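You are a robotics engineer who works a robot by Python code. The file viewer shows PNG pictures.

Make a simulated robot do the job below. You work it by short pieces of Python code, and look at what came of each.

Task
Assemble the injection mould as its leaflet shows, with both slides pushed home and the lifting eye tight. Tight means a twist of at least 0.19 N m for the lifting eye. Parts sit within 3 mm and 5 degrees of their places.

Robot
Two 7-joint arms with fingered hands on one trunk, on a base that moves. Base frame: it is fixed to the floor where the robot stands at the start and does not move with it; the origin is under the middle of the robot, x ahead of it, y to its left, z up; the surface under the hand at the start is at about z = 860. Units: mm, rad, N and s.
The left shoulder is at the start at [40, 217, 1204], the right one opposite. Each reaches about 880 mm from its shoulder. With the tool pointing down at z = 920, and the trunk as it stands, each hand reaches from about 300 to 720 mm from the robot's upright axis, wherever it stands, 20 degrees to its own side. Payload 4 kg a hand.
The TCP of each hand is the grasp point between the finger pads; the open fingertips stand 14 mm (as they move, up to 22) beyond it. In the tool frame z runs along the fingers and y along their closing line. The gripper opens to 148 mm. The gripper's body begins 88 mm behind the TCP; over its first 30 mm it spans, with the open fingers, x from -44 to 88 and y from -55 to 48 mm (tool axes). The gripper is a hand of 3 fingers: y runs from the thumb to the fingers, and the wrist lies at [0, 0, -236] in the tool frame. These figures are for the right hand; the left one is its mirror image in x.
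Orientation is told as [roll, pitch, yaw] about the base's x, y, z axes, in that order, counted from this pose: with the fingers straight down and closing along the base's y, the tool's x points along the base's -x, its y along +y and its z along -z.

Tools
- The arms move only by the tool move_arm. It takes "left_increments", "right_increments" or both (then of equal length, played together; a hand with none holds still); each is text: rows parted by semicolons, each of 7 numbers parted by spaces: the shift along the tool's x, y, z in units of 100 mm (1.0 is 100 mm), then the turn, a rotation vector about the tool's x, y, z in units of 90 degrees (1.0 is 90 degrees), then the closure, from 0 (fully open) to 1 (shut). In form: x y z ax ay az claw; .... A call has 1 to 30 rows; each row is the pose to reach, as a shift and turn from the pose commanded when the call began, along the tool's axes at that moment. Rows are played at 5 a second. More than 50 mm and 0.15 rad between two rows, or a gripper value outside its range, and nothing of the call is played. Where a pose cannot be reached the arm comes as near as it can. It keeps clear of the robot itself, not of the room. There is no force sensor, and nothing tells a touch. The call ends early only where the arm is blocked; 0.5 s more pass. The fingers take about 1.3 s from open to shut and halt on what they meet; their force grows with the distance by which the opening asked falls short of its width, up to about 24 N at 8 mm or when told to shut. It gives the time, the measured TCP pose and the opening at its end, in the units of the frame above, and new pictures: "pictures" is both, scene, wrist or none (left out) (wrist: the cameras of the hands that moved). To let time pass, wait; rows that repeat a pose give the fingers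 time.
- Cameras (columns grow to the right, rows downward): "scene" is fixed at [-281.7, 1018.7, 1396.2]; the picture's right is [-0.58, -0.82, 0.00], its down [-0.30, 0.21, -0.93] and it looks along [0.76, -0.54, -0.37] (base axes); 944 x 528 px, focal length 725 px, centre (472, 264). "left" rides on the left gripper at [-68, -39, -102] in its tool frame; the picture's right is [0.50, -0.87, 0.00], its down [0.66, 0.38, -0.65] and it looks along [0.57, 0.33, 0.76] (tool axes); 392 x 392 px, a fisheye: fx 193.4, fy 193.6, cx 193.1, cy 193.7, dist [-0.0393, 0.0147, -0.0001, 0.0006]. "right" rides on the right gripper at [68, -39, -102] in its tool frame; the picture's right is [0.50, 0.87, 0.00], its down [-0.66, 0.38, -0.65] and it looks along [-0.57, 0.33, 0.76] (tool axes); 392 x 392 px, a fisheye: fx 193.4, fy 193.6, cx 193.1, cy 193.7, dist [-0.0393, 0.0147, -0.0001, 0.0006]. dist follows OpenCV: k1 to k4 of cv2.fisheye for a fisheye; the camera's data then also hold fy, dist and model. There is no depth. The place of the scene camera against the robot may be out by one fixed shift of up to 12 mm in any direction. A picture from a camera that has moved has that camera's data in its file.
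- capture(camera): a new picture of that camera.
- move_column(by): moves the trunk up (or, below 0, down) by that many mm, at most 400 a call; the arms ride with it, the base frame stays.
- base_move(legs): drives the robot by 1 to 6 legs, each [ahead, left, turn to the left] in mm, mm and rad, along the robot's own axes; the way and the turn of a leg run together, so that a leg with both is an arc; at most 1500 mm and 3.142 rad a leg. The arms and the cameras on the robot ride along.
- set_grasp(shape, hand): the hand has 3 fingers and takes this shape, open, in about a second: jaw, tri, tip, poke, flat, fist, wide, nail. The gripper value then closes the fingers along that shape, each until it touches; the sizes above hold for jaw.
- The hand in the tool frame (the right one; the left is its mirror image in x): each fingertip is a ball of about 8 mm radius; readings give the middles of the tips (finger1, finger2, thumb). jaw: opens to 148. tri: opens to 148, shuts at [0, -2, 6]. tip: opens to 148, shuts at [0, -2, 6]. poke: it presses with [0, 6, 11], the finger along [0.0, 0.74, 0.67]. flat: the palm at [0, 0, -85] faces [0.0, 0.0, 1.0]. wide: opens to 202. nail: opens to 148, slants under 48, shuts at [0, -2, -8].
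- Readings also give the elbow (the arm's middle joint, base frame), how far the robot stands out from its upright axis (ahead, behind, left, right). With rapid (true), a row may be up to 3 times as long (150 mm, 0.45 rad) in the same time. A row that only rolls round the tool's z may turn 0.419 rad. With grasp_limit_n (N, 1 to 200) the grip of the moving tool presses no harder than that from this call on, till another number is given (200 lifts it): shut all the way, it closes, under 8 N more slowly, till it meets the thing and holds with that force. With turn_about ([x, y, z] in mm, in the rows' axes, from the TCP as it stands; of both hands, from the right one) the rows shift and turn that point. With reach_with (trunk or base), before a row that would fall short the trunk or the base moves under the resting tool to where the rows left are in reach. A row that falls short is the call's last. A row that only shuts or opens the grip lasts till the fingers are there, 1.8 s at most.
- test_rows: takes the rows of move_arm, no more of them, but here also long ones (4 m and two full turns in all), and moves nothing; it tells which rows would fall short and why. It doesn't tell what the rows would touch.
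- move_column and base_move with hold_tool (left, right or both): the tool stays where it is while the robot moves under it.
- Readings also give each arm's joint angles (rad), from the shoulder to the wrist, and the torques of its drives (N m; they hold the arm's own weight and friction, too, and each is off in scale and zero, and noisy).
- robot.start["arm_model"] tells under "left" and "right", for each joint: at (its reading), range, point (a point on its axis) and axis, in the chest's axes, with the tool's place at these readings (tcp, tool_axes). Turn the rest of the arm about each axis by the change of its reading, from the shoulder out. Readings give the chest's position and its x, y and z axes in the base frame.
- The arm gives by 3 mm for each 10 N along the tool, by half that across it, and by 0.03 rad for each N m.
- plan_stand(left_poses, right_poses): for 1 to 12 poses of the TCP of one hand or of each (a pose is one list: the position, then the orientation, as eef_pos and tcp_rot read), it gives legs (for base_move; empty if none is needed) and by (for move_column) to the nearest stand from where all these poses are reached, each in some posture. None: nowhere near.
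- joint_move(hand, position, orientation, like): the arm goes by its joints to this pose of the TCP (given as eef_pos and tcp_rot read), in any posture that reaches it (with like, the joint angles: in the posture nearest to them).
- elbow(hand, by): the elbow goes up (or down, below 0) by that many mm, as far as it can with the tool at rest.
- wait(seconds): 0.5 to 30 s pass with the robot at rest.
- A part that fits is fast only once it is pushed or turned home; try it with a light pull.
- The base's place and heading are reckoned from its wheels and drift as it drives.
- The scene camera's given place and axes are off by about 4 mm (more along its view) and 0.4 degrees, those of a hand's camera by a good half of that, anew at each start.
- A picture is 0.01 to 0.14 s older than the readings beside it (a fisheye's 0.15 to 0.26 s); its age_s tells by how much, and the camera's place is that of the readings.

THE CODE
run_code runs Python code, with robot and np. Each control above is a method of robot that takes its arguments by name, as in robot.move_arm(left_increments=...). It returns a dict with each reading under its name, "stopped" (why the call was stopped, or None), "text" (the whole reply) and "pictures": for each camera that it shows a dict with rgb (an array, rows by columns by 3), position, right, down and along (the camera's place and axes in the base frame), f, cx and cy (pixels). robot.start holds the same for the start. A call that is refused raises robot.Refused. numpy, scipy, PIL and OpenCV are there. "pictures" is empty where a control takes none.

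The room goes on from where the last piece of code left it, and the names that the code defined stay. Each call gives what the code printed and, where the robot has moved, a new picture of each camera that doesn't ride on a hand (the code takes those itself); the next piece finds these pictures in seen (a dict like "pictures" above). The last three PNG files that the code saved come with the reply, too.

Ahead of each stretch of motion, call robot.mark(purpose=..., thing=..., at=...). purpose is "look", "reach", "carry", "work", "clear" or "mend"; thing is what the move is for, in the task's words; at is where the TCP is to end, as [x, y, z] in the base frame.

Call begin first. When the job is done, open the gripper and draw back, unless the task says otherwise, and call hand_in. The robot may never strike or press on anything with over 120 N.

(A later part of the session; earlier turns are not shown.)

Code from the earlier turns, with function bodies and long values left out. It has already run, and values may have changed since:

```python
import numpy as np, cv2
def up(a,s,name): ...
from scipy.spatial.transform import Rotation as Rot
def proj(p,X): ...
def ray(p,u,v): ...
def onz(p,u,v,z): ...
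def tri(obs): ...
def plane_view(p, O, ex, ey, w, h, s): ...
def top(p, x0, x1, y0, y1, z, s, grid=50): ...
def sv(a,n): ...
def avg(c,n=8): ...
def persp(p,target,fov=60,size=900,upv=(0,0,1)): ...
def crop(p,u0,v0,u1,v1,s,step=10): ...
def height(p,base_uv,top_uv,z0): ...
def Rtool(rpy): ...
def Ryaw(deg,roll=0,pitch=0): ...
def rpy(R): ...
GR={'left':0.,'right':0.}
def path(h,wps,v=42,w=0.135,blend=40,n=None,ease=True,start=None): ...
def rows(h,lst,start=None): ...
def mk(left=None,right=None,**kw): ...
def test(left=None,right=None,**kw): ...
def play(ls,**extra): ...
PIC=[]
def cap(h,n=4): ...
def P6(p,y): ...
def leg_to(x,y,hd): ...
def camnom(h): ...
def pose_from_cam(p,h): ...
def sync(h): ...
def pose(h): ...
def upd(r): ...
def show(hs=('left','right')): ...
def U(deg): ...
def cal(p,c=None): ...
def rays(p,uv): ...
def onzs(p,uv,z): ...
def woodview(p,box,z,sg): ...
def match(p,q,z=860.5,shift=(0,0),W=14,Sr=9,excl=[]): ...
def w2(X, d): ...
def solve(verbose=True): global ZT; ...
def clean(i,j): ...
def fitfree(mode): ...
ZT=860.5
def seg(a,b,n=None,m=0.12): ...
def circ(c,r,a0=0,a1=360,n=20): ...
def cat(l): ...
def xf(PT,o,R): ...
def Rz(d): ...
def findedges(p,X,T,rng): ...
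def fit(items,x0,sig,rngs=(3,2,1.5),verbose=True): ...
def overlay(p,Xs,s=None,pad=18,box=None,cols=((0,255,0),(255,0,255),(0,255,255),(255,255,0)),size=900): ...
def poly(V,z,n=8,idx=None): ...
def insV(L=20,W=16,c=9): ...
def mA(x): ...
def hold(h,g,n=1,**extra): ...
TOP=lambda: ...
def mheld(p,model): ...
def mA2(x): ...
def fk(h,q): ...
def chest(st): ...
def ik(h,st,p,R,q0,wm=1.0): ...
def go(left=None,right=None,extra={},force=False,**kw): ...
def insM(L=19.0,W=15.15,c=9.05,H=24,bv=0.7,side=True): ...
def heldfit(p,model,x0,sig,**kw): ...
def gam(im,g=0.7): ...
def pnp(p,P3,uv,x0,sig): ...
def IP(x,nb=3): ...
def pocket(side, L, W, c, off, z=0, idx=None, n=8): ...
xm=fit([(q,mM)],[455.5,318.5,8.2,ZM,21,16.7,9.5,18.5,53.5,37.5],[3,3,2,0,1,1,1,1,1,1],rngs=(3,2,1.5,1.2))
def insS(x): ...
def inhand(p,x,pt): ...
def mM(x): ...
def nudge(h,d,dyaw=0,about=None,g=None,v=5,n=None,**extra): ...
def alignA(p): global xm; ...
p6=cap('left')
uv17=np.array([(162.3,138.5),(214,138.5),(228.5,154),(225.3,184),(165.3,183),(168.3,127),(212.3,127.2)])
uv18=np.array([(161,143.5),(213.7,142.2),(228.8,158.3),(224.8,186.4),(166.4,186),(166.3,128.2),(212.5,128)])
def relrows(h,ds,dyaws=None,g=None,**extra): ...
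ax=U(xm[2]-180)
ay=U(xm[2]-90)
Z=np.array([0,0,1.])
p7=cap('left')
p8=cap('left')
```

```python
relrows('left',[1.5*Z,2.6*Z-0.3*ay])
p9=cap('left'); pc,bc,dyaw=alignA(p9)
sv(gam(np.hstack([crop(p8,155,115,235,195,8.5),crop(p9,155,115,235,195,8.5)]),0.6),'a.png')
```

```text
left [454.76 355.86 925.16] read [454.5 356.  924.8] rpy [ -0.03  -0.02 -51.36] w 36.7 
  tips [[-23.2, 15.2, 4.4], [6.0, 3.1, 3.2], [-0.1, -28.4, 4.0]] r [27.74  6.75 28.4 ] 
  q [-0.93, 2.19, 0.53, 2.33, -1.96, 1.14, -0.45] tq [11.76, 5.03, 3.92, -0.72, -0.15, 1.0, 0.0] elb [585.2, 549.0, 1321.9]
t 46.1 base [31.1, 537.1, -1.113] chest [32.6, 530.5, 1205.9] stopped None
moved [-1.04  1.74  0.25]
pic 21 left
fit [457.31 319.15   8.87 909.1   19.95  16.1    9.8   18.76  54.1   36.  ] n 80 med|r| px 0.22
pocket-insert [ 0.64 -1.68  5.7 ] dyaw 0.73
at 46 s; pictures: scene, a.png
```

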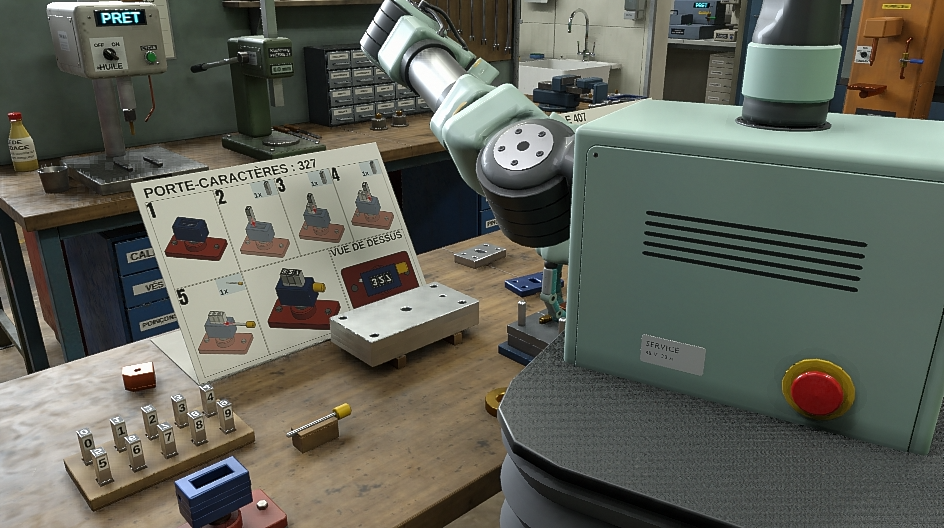

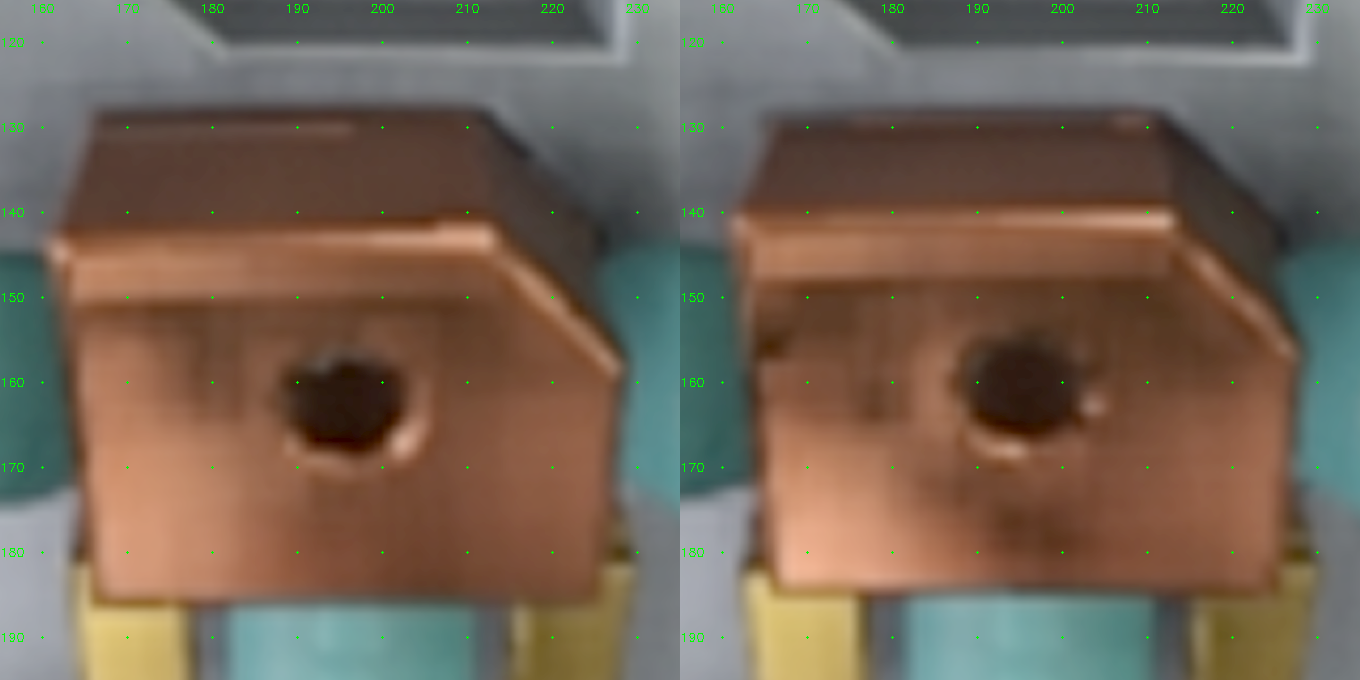

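```python
relrows('left',[-1.5*Z+0.7*ay,-3.5*Z+1.3*ay,-5.5*Z+1.3*ay,-7*Z+1.3*ay])
p10=cap('left'); pc,bc,dyaw=alignA(p10)
sv(gam(np.hstack([crop(p9,155,115,235,195,8.5),crop(p10,155,115,235,195,8.5)]),0.6),'a.png')
```

```text
left [455.18 353.78 920.94] read [454.9 355.7 921. ] rpy [  0.11  -0.46 -51.24] w 36.7 
  tips [[-23.2, 15.2, 4.4], [6.0, 3.1, 3.2], [-0.1, -28.4, 4.0]] r [27.74  6.75 28.4 ] 
  q [-0.94, 2.2, 0.53, 2.33, -1.97, 1.13, -0.44] tq [8.34, 5.8, 3.4, -1.66, -0.64, -0.09, 0.08] elb [588.7, 545.8, 1321.0]
t 47.1 base [31.1, 537.2, -1.111] chest [32.1, 532.1, 1206.8] stopped None
moved [ 0.43 -2.08 -4.22]
pic 22 left
fit [457.89 317.34   9.13 907.    19.95  16.1    9.8   18.76  54.1   36.  ] n 80 med|r| px 0.20
pocket-insert [ 0.53 -1.33  7.76] dyaw 0.87
at 47 s; pictures: scene, a.png
```

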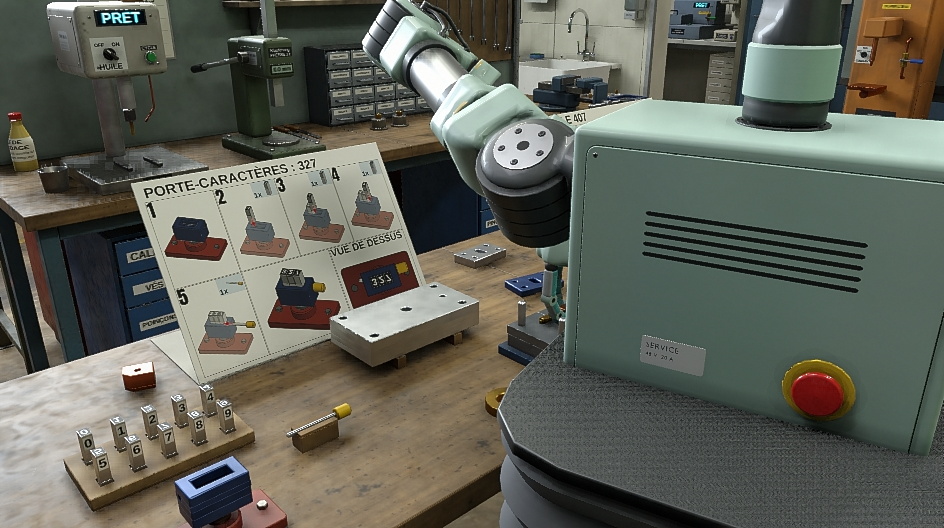

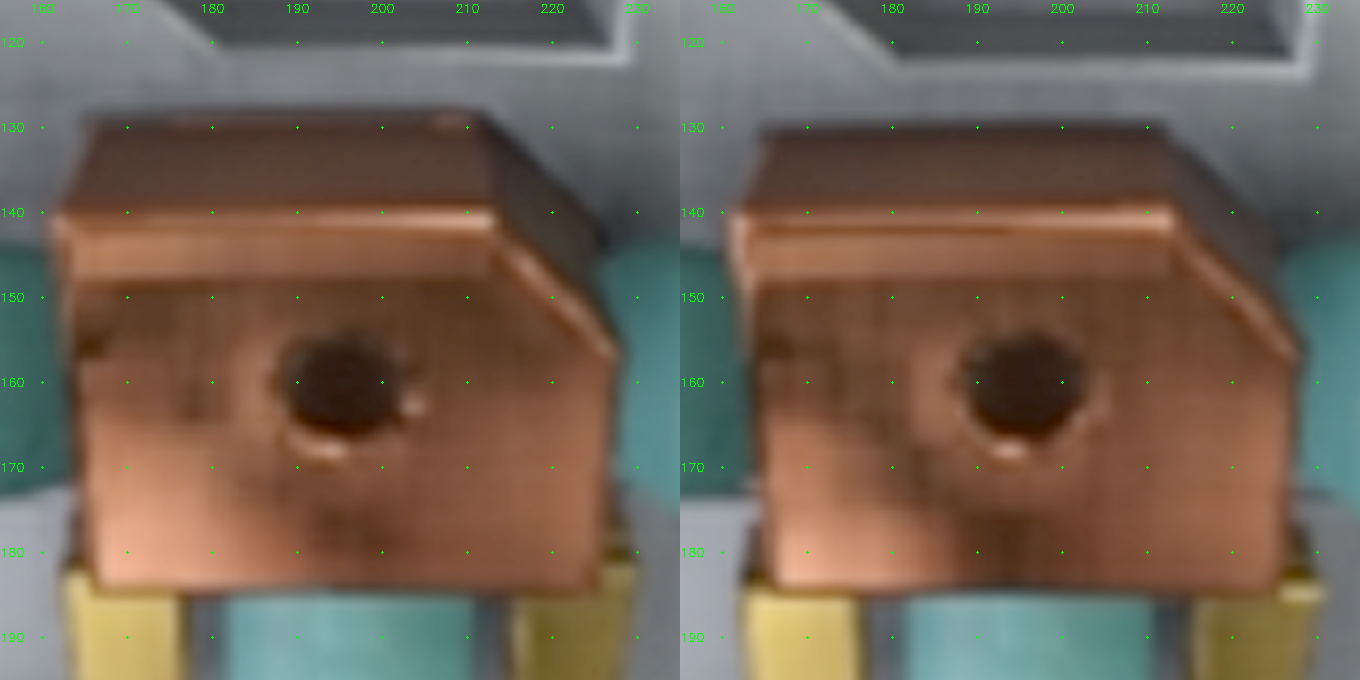

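```python
robot.mark(purpose='clear',thing='first insert',at=[455,352,950])
relrows('left',[3*Z,4*Z,6*Z,14*Z,26*Z,32*Z],g=0.6)
p11=cap('left')
q=cal(p11); xm=fit([(q,mM)],[xm[0],xm[1],xm[2],xm[3],19.95,16.1,9.8,18.76,54.1,36],[3,3,2,3,0,0,0,0,0,0],rngs=(4,3,2,1.5,1.2))
def insAt(side,h,xm): 
    return xf(xf(cat([poly(insV(19.7,15.8,9.65),h-0.5),circ([0,1.35,h],4.6)]),[0,side*18.76,0],Rz(180 if side>0 else 0)),[xm[0],xm[1],xm[3]],Rz(xm[2]))
sv(gam(np.hstack([overlay(q,[mM(xm)[0],insAt(1,10,xm)[0]],box=(150,60,245,185),s=7),crop(q,150,60,245,185,7,0)])),'a.png')
```

```text
left [457.36 356.35 948.16] read [457.8 355.4 948.8] rpy [  0.14  -0.11 -51.03] w 60.1 
  tips [[-32.3, 19.3, 6.3], [32.3, 18.6, 5.0], [-0.4, -37.7, 6.1]] r [37.63 37.27 37.7 ] 
  q [-0.85, 2.18, 0.52, 2.34, -1.89, 1.18, -0.5] tq [10.46, 6.77, 4.72, -0.62, -0.01, 0.15, -0.03] elb [583.2, 561.2, 1334.0]
t 48.8 base [31.1, 537.1, -1.113] chest [33.1, 530.3, 1207.0] stopped None
moved [ 2.17  2.57 27.22]
pic 23 left
fit [458.56 317.85   8.86 910.87  19.95  16.1    9.8   18.76  54.1   36.  ] n 80 med|r| px 0.15
at 49 s; pictures: scene, a.png
```

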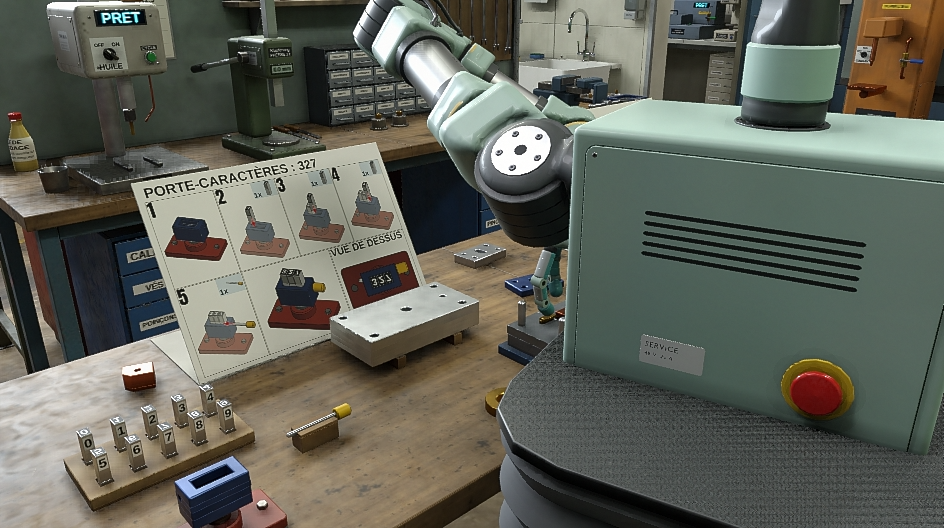

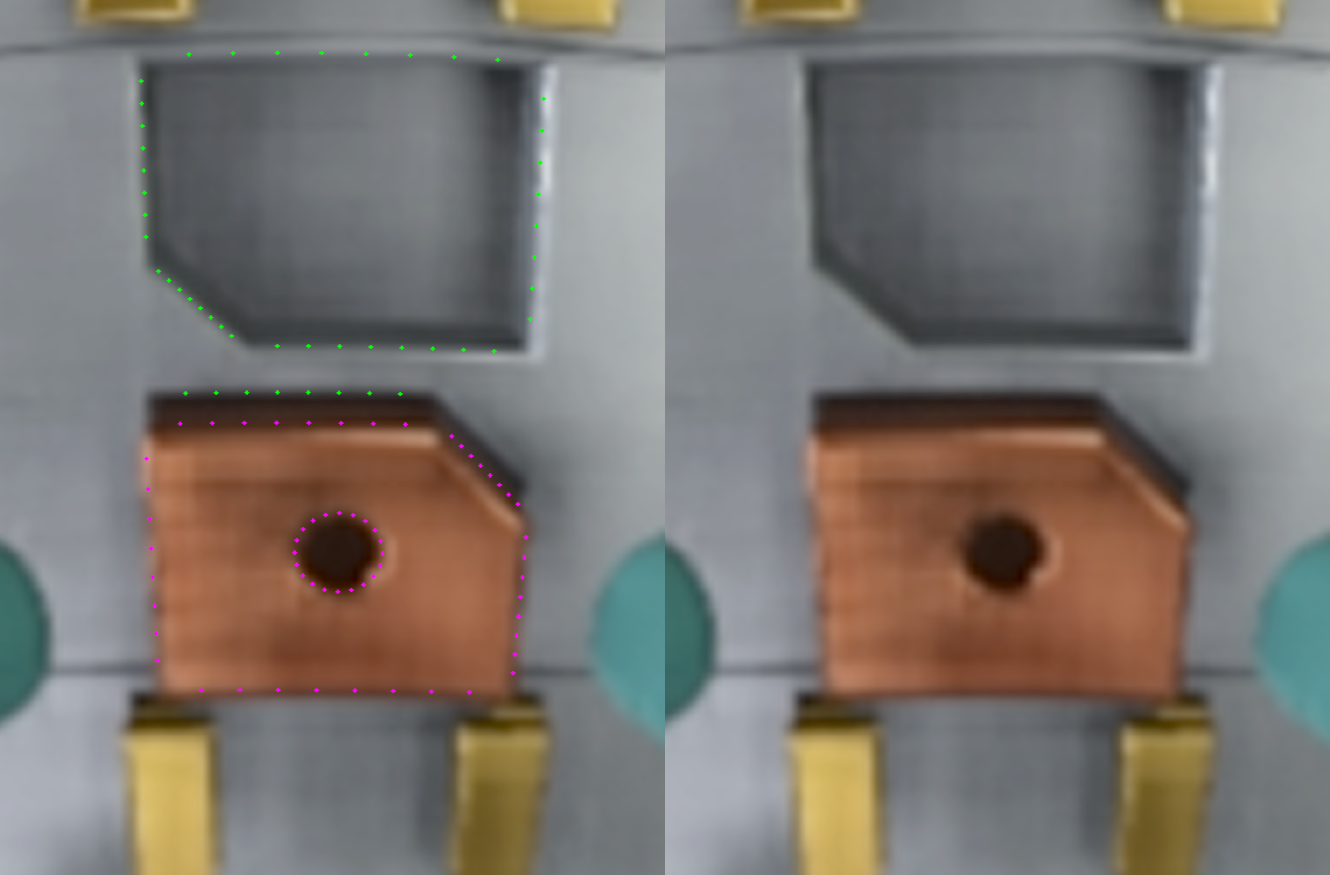

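```python
def mH(x): return insAt(1,x[0],xm)
hh=fit([(q,mH)],[11.],[3],rngs=(2,1.5,1.2))
def mD(x): return xf(pocket(-1,19.7,15.8,9.65,18.76,-x[0],idx=[2,3]),[xm[0],xm[1],xm[3]],Rz(xm[2]))
for i in (15,17,22,23):
    qq=cal(PIC[i]); xx=fit([(qq,mM)],[458,318,8.9,907.5,19.95,16.1,9.8,18.76,54.1,36],[3,3,2,3,0,0,0,0,0,0],rngs=(4,3,2,1.5,1.2),verbose=False)
    dd=fit([(qq,lambda x:xf(pocket(-1,19.7,15.8,9.65,18.76,-x[0],idx=[2,3]),[xx[0],xx[1],xx[3]],Rz(xx[2])))],[12.],[4],rngs=(1.5,1.2,1))
```

```text
fit [11.74] n 60 med|r| px 0.49
fit [12.07] n 16 med|r| px 0.19
fit [11.76] n 16 med|r| px 0.12
fit [11.64] n 16 med|r| px 0.22
fit [11.05] n 16 med|r| px 0.21
at 49 s; pictures: none, as the robot has not moved
```

```python
p,R=pose('left')
def unwrap(a,b,n): return [a+(b-a)*k/n for k in range(1,n+1)]
wp=[([470,420,1000],Ryaw(-15),0.58),([535,640,1010],Ryaw(65)),([600,860,1010],Ryaw(145)),([680,925,995],Ryaw(190)),([700,925,950],Ryaw(200),None,25)]
ls=mk(left=wp,w=0.147,v=46,ease=False); print(len(ls['left']))
print(robot.test_rows(left_increments=rows('left',ls['left'][-30:]))['text'])
```

```text
31
left hand would fall short: row 21, 22, 23, 24, 25, 26, 27, 28, 29, 30 (row 21: joint 2, 7 at its end (1 is at the shoulder); short by 8.0 mm and 2.426 rad; another posture of the arm reaches the last pose; with reach_with the robot looks for a place from which the rows are in reach)
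left fingertips at the last pose, as now bent (base frame): [[677.0, 896.0, 945.0], [737.0, 918.0, 946.0], [687.0, 960.0, 945.0]]
at 49 s; pictures: scene
```

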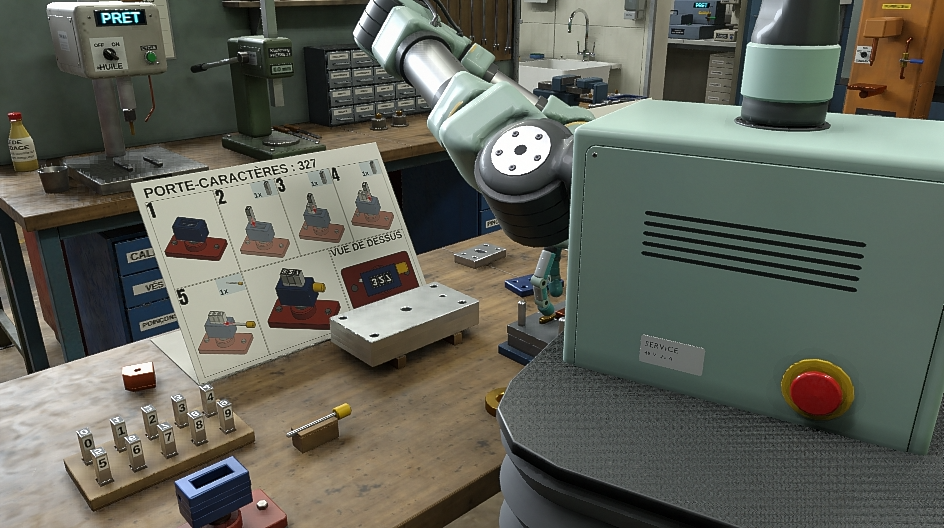

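```python
def rows(h,lst,start=None):
    p,R=start if start is not None else pose(h); out=[]; prev=np.zeros(3)
    for q,Q,g in lst:
        d=R.T@(q-p)/100; rv=Rot.from_matrix(R.T@Q).as_rotvec(); a=np.linalg.norm(rv)
        if a>1e-6:
            c=[rv*(1+2*np.pi*k/a) for k in(-1,0,1)]; rv=min(c,key=lambda v:np.linalg.norm(v-prev))
        prev=rv; out.append(' '.join('%.5f'%x for x in [*d,*(rv/(np.pi/2)),g]))
    return '; '.join(out)
wp=[([480,400,1000],Ryaw(-20),0.58),([590,630,1015],Ryaw(60)),([620,860,1015],Ryaw(140)),([675,925,995],Ryaw(182)),([700,925,950],Ryaw(200),None,25)]
ls=mk(left=wp,w=0.147,v=46,ease=False,n=30); l=ls['left']
print(max(Rot.from_matrix(a[1].T@b[1]).magnitude() for a,b in zip(l,l[1:])),max(np.linalg.norm(a[0]-b[0]) for a,b in zip(l,l[1:])))
print(robot.test_rows(left_increments=rows('left',l))['text'])
```

```text
0.14604269579865278 26.71280724028803
every row is in reach
left fingertips at the last pose, as now bent (base frame): [[677.0, 896.0, 945.0], [737.0, 918.0, 946.0], [687.0, 960.0, 945.0]]
at 49 s; pictures: scene
```

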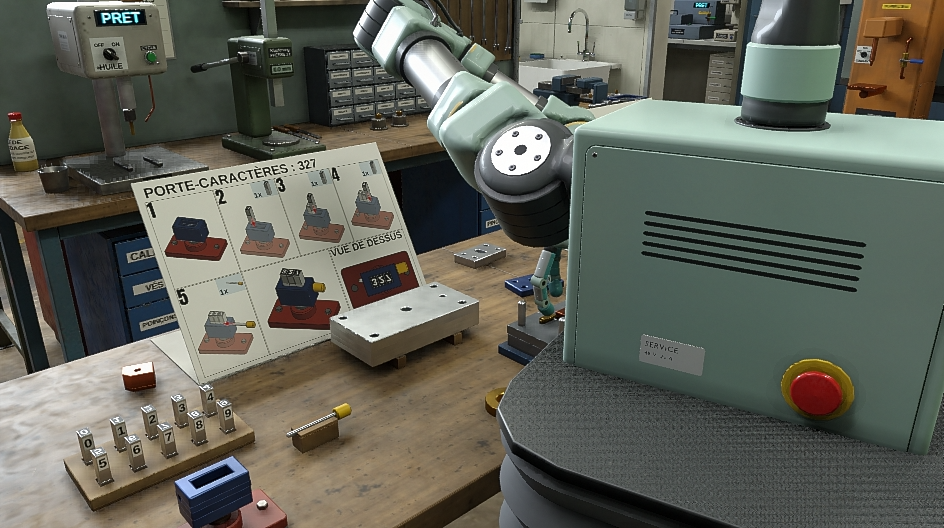

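```python
wp=[([462,364,985],Ryaw(-35),0.58),([590,630,1015],Ryaw(60)),([620,860,1015],Ryaw(140)),([675,925,995],Ryaw(182)),([700,925,950],Ryaw(200),None,25)]
robot.mark(purpose='reach',thing='second insert',at=[707,919,883])
r=go(left=wp,w=0.147,v=46,ease=False,n=30,blend=25)
p12=cap('left'); up(p12['rgb'],2.5,'a.png'); sv(top(cal(p12),630,770,830,970,884.5,6,10),'b.png')
```

```text
left [700.66 924.72 953.44] read [699.7 924.3 952.6] rpy [  -0.13   -0.31 -160.19] w 62.2 
  tips [[-33.5, 18.7, 6.0], [33.1, 18.6, 5.5], [-0.2, -38.6, 5.8]] r [38.37 37.97 38.6 ] 
  q [0.93, 2.19, -1.82, 1.21, -1.21, 1.23, 1.46] tq [-6.57, 12.02, 3.46, -2.95, -0.05, 0.03, 0.05] elb [454.4, 872.1, 1313.8]
t 55.6 base [31.1, 537.1, -1.111] chest [32.3, 533.8, 1205.2] stopped None
pic 24 left
at 56 s; pictures: scene, a.png, b.png
```

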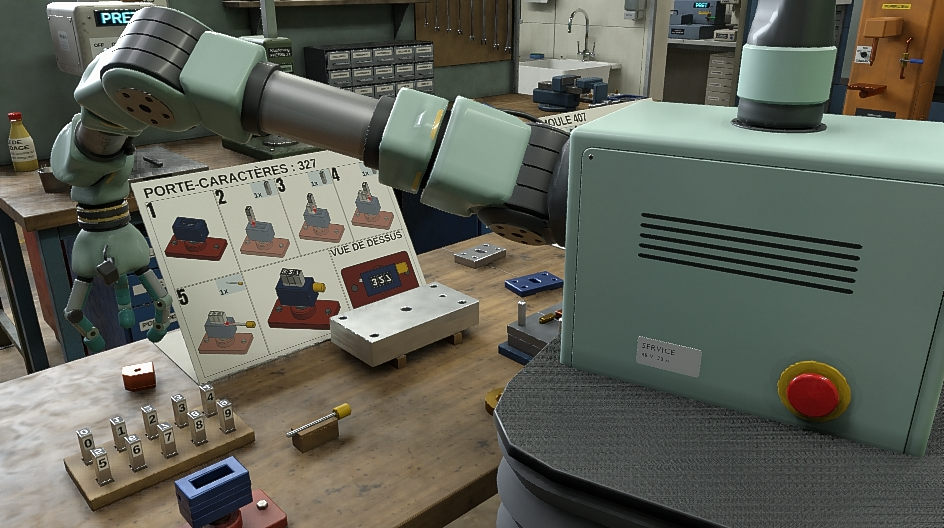

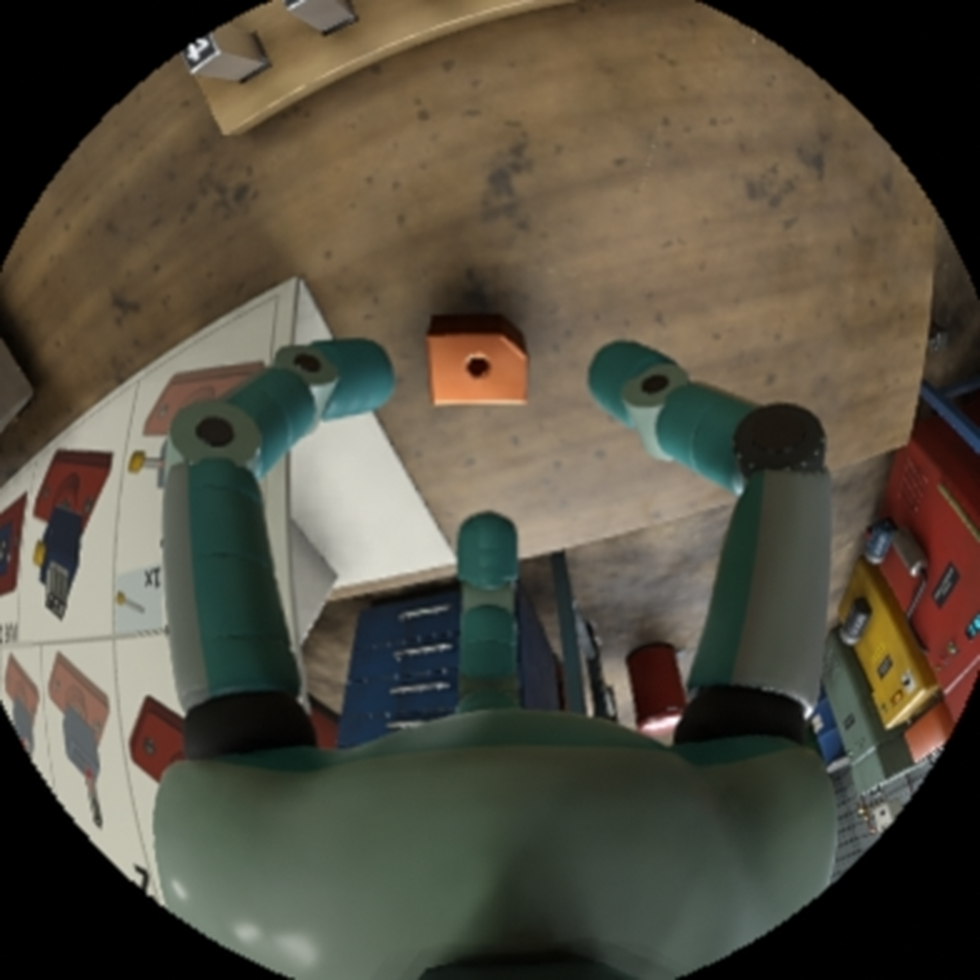

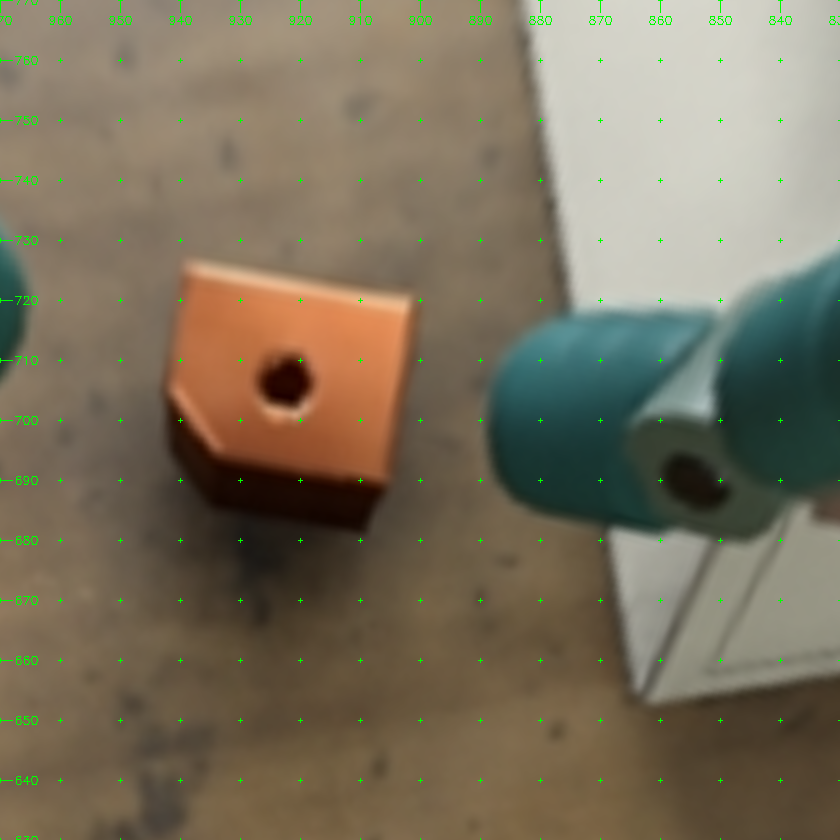

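```python
q=cal(p12)
x=fit([(q,mA2)],[707.5,922,80.5,24],[3,3,3,0]); B=np.array([x[0],x[1],884.5]); aB=x[2]
c0=onz(q,297/2.5-.3,277/2.5-.3,ZT+1); print('leaflet corner',c0)
gB=B-2.5*U(aB)-13.5*U(aB+90); gB[2]=883; print(gB)
ed=np.array([np.cos(np.radians(8.8))*159,np.sin(np.radians(8.8))*159,259.]); ed/=np.linalg.norm(ed)
print('edge proj',proj(q,[c0+t*ed for t in (60,120,200)])*2.5)
def dl(X): v=X-c0; return np.linalg.norm(v-(v@ed)*ed)
for nm,r_,z_ in (('tip',39,-6),('dist joint',52,10),('knuckle',62,42),('prox',50,70),('palm lobe',35,100)):
    print(nm,[round(dl(gB+r_*U(aB+150)+[0,0,z_+dz]),1) for dz in (0,20,40)])
print('axis',[round(dl(gB+[0,0,z_]),1) for z_ in (88,110,140)])
```

```text
fit [707.99 922.6   79.51  24.  ] n 60 med|r| px 0.32
leaflet corner [657.34 852.36 861.5 ]
[720.81 917.69 883.  ]
edge proj [[288.9  391.84]
 [292.28 556.3 ]
 [329.26 806.64]]
tip [np.float64(41.1), np.float64(34.6), np.float64(30.4)]
dist joint [np.float64(24.1), np.float64(21.0), np.float64(22.8)]
knuckle [np.float64(18.3), np.float64(26.1), np.float64(35.3)]
prox [np.float64(28.7), np.float64(36.3), np.float64(45.0)]
palm lobe [np.float64(40.1), np.float64(47.2), np.float64(55.3)]
axis [np.float64(55.0), np.float64(55.3), np.float64(59.3)]
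at 56 s; pictures: none, as the robot has not moved
```

```python
def onplane(q,u,v,P0,n):
    d=ray(q,u,v); return q['position']+d*((P0-q['position'])@n)/(d@n)
yaw=np.degrees(rpy(p12['R0'])[2]); fd=U(yaw+30); nrm=U(yaw-60)
for uv in [(215,431),(308,364),(171,425),(395,378)]:
    X=onplane(q,uv[0]/2.5-.3,uv[1]/2.5-.3,p12['tcp0']+nrm*(11+2.2),nrm)-p12['tcp0']; print(uv,'r',X@fd,'z',X[2])
```

```text
(215, 431) r 57.879673816230074 z 43.914135328682164
(308, 364) r 50.131808408286254 z 12.909167231241781
(171, 425) r 65.21850392772743 z 47.00316222858248
(395, 378) r 30.59685567829191 z 2.5445348216505863
at 56 s; pictures: none, as the robot has not moved
```

```python
def clr(g,yaw):
    fd=U(yaw+30);nr=U(yaw+120); best=1e9
    for r_,z_,rad in ((58,44,8),(54,28,7),(50,13,7),(48,65,8)):
        for a in np.radians(np.arange(0,360,30)):
            for w in (-11,0,11):
                for dz in (0,10,20,30,45): best=min(best,dl(g+fd*(r_+rad*np.cos(a))+nr*w+Z*(z_+dz+rad*np.sin(a))))
    return best
for dlt in (0,4,8):
    for cy in (13.5,12):
        g=B-(2.5+0.27*dlt)*U(aB)-cy*U(aB+90); g[2]=883; print(dlt,cy,g,round(clr(g,aB+120-dlt),1))
```

```text
0 13.5 [720.81 917.69 883.  ] 6.6
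0 12 [719.34 917.96 883.  ] 7.4
4 13.5 [720.62 916.62 883.  ] 8.5
4 12 [719.14 916.9  883.  ] 9.2
8 13.5 [720.42 915.56 883.  ] 11.1
8 12 [718.94 915.83 883.  ] 11.7
at 56 s; pictures: none, as the robot has not moved
```

```python
gB=B-3.3*U(aB)-12.8*U(aB+90); gB[2]=883.5
r=go(left=[(gB+[0,0,35],Ryaw(aB+116),None,20),(gB,None,None,15)],blend=15)
p13=cap('left'); up(p13['rgb'][60:300,40:330],4,'a.png')
x=fit([(cal(p13),mA2)],[B[0],B[1],aB,24],[3,3,3,2],rngs=(4,3,2,1.5)); print(Rz(-aB)@(np.array([x[0],x[1],ZT+x[3]])-p13['tcp0']))
```

```text
left [720.44 915.47 882.24] read [720.8 914.7 882. ] rpy [   0.15    0.29 -164.34] w 62.2 
  tips [[-33.5, 18.7, 6.0], [33.1, 18.6, 5.5], [-0.2, -38.6, 5.8]] r [38.37 37.97 38.6 ] 
  q [1.11, 2.06, -2.01, 1.11, -1.2, 1.13, 1.42] tq [-5.53, 8.92, 3.27, -3.2, -0.04, 0.02, -0.03] elb [478.4, 869.0, 1259.6]
t 57.3 base [31.1, 537.1, -1.113] chest [32.3, 533.8, 1204.7] stopped None
pic 25 left
fit [708.63 921.59  78.95  21.47] n 59 med|r| px 0.28
[ 3.87 12.72 -0.28]
at 57 s; pictures: scene, a.png
```

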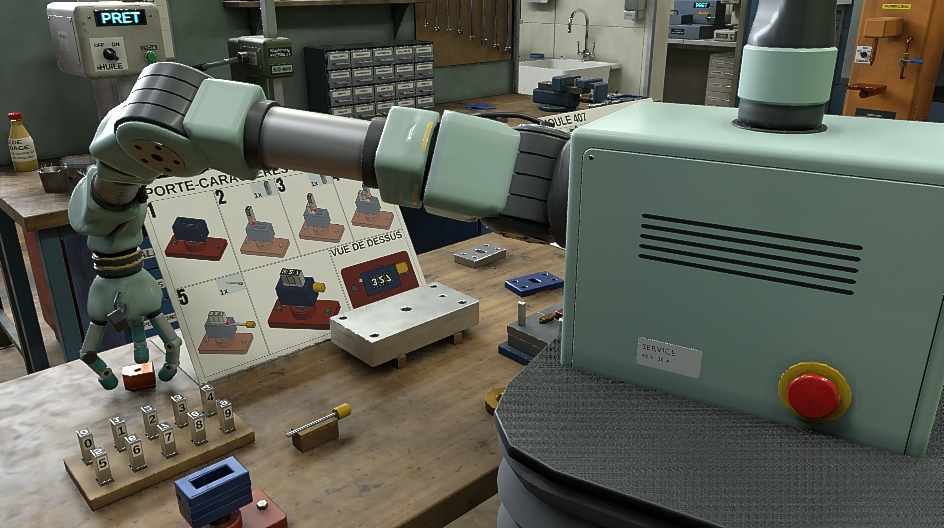

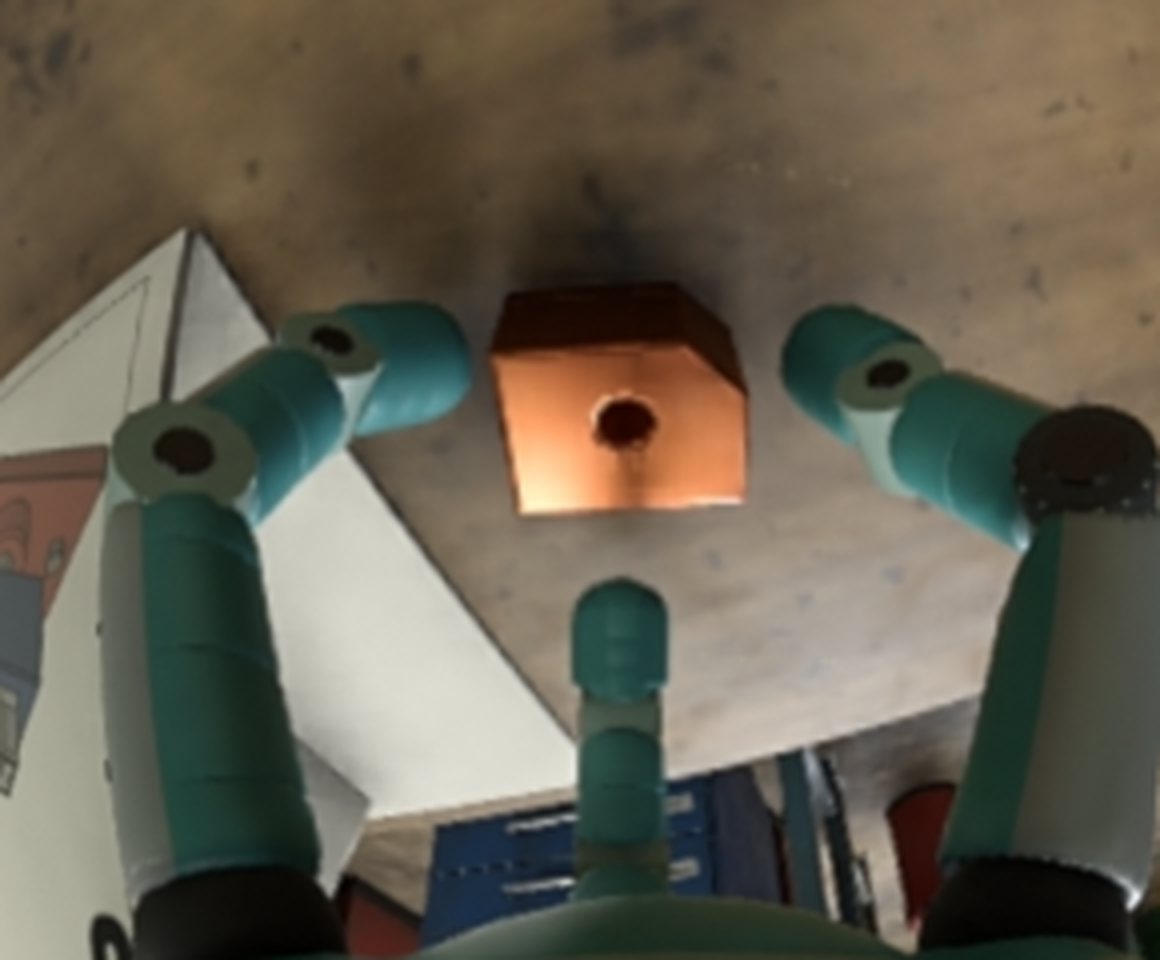

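```python
r=hold('left',1.0,n=14)
p14=cap('left'); sv(gam(np.hstack([crop(PIC[11],135,110,255,220,5.5),crop(p14,135,110,255,220,5.5)])),'a.png')
```

```text
left [720.16 915.54 882.07] read [720.5 914.9 881.8] rpy [   0.1     0.26 -164.34] w 34.3 
  tips [[-23.6, 15.6, 5.6], [5.3, 3.0, 3.4], [0.3, -28.8, 4.3]] r [28.29  6.09 28.8 ] 
  q [1.11, 2.06, -2.01, 1.11, -1.2, 1.13, 1.42] tq [-6.1, 8.8, 3.9, -3.01, -0.11, 0.06, 0.03] elb [478.4, 869.0, 1259.6]
t 61.0 base [31.1, 537.1, -1.113] chest [32.3, 533.9, 1204.7] stopped None
pic 26 left
at 61 s; pictures: scene, a.png
```

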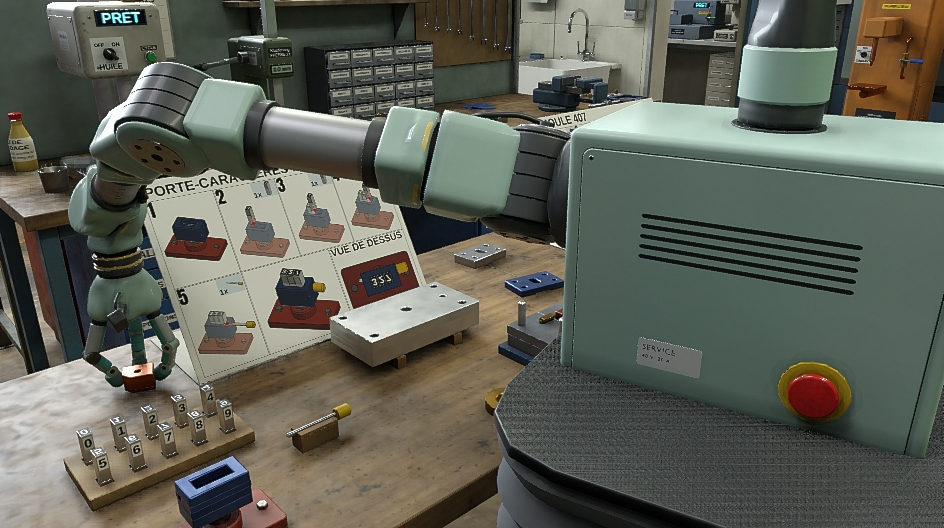

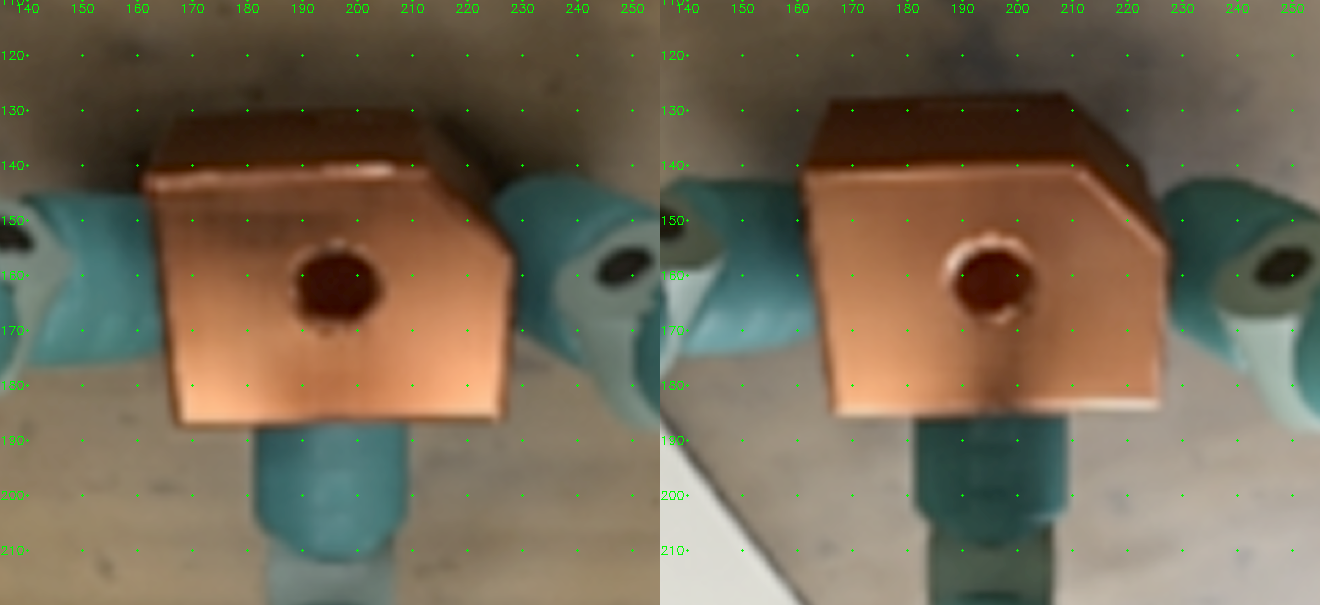

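```python
p,R=pose('left')
wp=[(p+[-2,3,45],R,None,22),([680,920,1000],Ryaw(192),None,36),([610,660,1015],Ryaw(168)),([550,400,1010],Ryaw(143)),([461,282.5,990],Ryaw(129.4),None,38),([461,282.5,944],None,None,18)]
robot.mark(purpose='carry',thing='second insert',at=[461,282,921])
r=go(left=wp,v=46,blend=40)
p15=cap('left'); up(p15['rgb'],2.5,'a.png'); sv(gam(crop(p15,130,50,260,200,7)),'b.png')
```

```text
left [460.51 283.75 942.91] read [461.8 282.1 943.4] rpy [  0.18  -0.1  129.27] w 34.4 
  tips [[-24.1, 14.0, 3.7], [3.9, 2.8, 3.7], [-0.1, -27.7, 5.2]] r [27.87  4.8  27.7 ] 
  q [-0.9, 2.43, 0.5, 2.11, -1.63, 0.97, 2.59] tq [13.4, 4.19, 4.34, -1.0, -0.1, 0.05, 0.06] elb [550.6, 479.3, 1364.0]
t 66.3 base [31.1, 537.1, -1.113] chest [32.8, 530.3, 1205.9] stopped None
pic 27 left
at 66 s; pictures: scene, a.png, b.png
```

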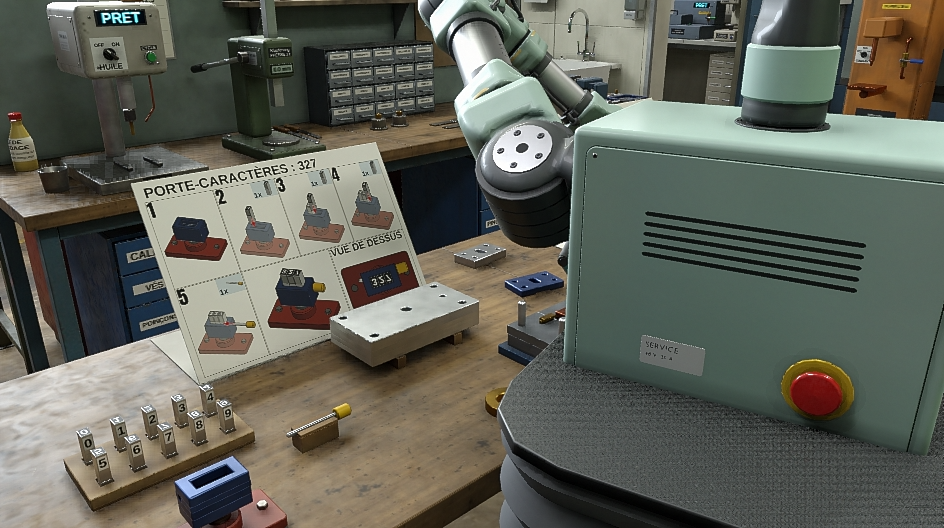

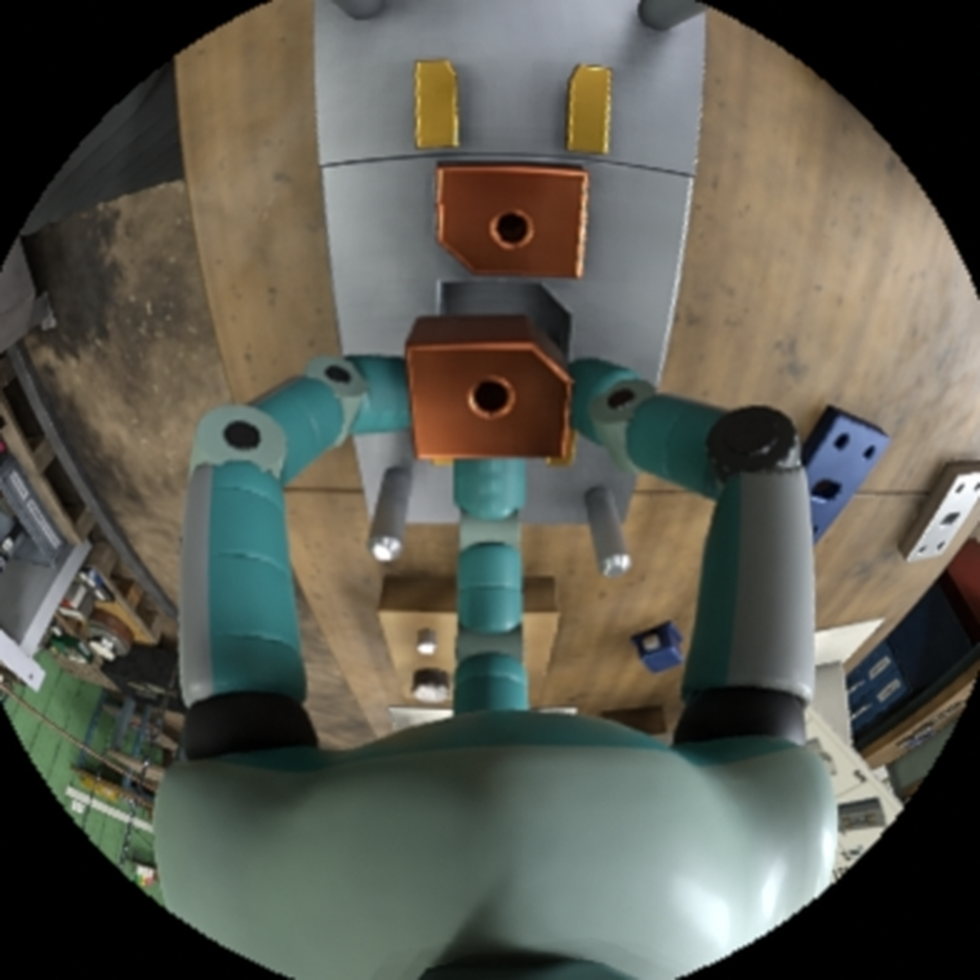

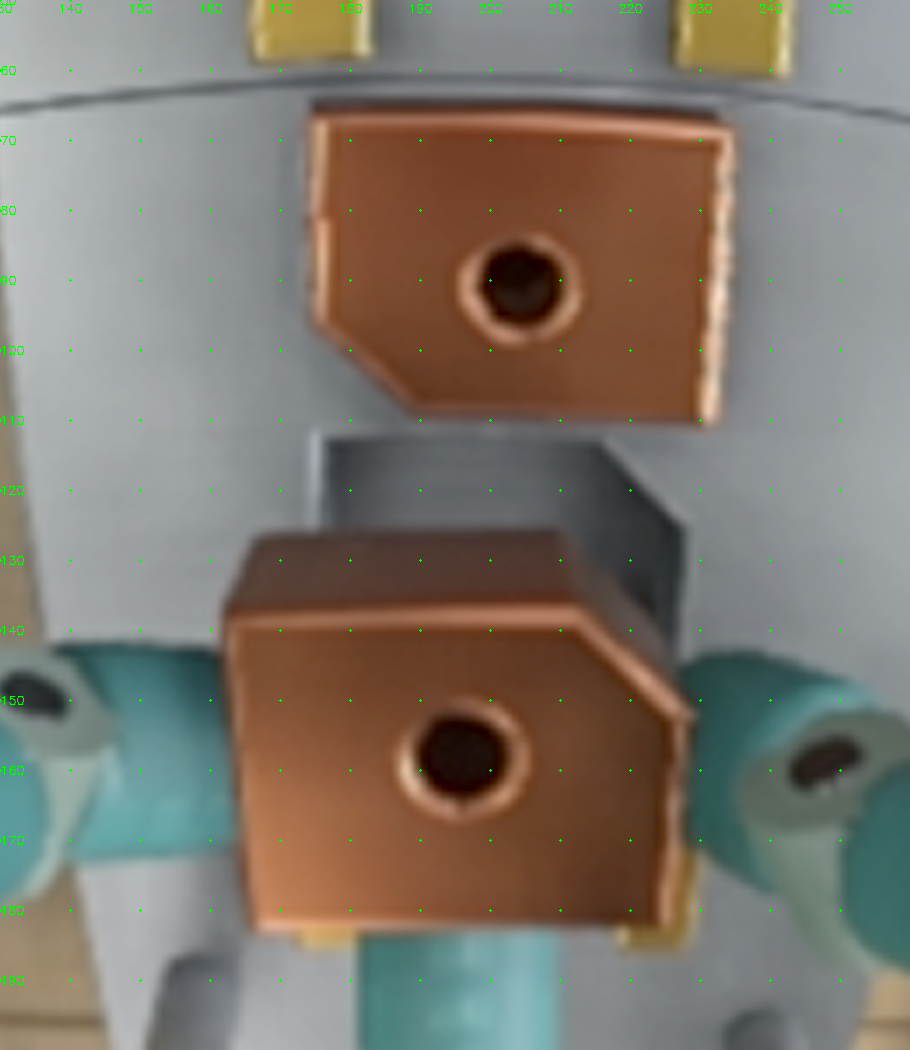

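```python
uvB=np.array([(162,137.5),(213,137.2),(228.7,152.3),(225.7,182.7),(166.3,183.2),(166.3,126.6),(210,125.8)])
XB=pnp(p15,lambda x:IP(x,2),uvB,[13,-11,1,-120,0,0,19.7,15.9,9.65,23],[5,5,4,5,10,10,.01,.01,.01,.01])[:6]
def mM2(x,pk=True):
    PW=54.1
    l=[seg([PW,-90,0],[PW,15,0],16),seg([-PW,-90,0],[-PW,15,0],16),seg([-PW,-x[4],0],[-25,-x[4],0],5),seg([PW,-x[4],0],[25,-x[4],0],5),
       xf(poly(insV(x[5],x[6],9.65),11.2),[0,-18.76+x[7],0],np.eye(3))]
    if pk: l.append(pocket(1,19.95,16.1,9.8,18.76,idx=[2,3]))
    return xf(cat(l),[x[0],x[1],x[3]],Rz(x[2]))
q=cal(p15)
xm2=fit([(q,mM2)],[458,318,188.9,907.5,36,19.5,15.5,0],[4,4,2,3,1,1,1,.5],rngs=(5,3,2,1.5,1.2))
def alignB(p,pk=True):
    global xm2
    q=cal(p); xm2=fit([(q,lambda x:mM2(x,pk))],xm2,[4,4,2,3,0,0,0,0],rngs=(4,3,2,1.5,1.2))
    X=np.array([inhand(p,XB,t) for t in cat([poly(insV(19.7,15.9,9.65),0),poly(insV(19.7,15.9,9.65),-23,idx=[2,3])])[0]])
    bc=inhand(p,XB,[0,0,-23]); pc=np.array([xm2[0],xm2[1],xm2[3]])+18.76*U(xm2[2]+90)
    yaw=np.degrees(rpy(p['R0'])[2]); dyaw=((xm2[2]-180)-(yaw+XB[3])+180)%360-180
    print('pocket-insert',pc-bc,'in insert axes',Rz(-(xm2[2]-180))@(pc-bc),'dyaw %.2f'%dyaw)
    sv(gam(np.hstack([overlay(q,[mM2(xm2)[0],X],box=(150,55,245,195),s=7),crop(q,150,55,245,195,7,0)])),'a.png')
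    return pc,bc,dyaw
pc,bc,dyaw=alignB(p15)
```

```text
pnp [  14.72  -11.73    1.2  -119.39   -3.95    0.36   19.7    15.9     9.65   23.  ] rms px 0.17 sd [0.22 0.14 0.42 0.32 0.51 0.51 0.01 0.01 0.01 0.01]
fit [460.45 315.56 188.07 909.54  36.    19.75  14.23   0.2 ] n 45 med|r| px 0.21
fit [460.45 315.56 188.06 909.53  36.    19.75  14.23   0.2 ] n 45 med|r| px 0.22
pocket-insert [  2.76  -3.97 -11.63] in insert axes [  2.18  -4.32 -11.63] dyaw -1.82
at 66 s; pictures: a.png
```

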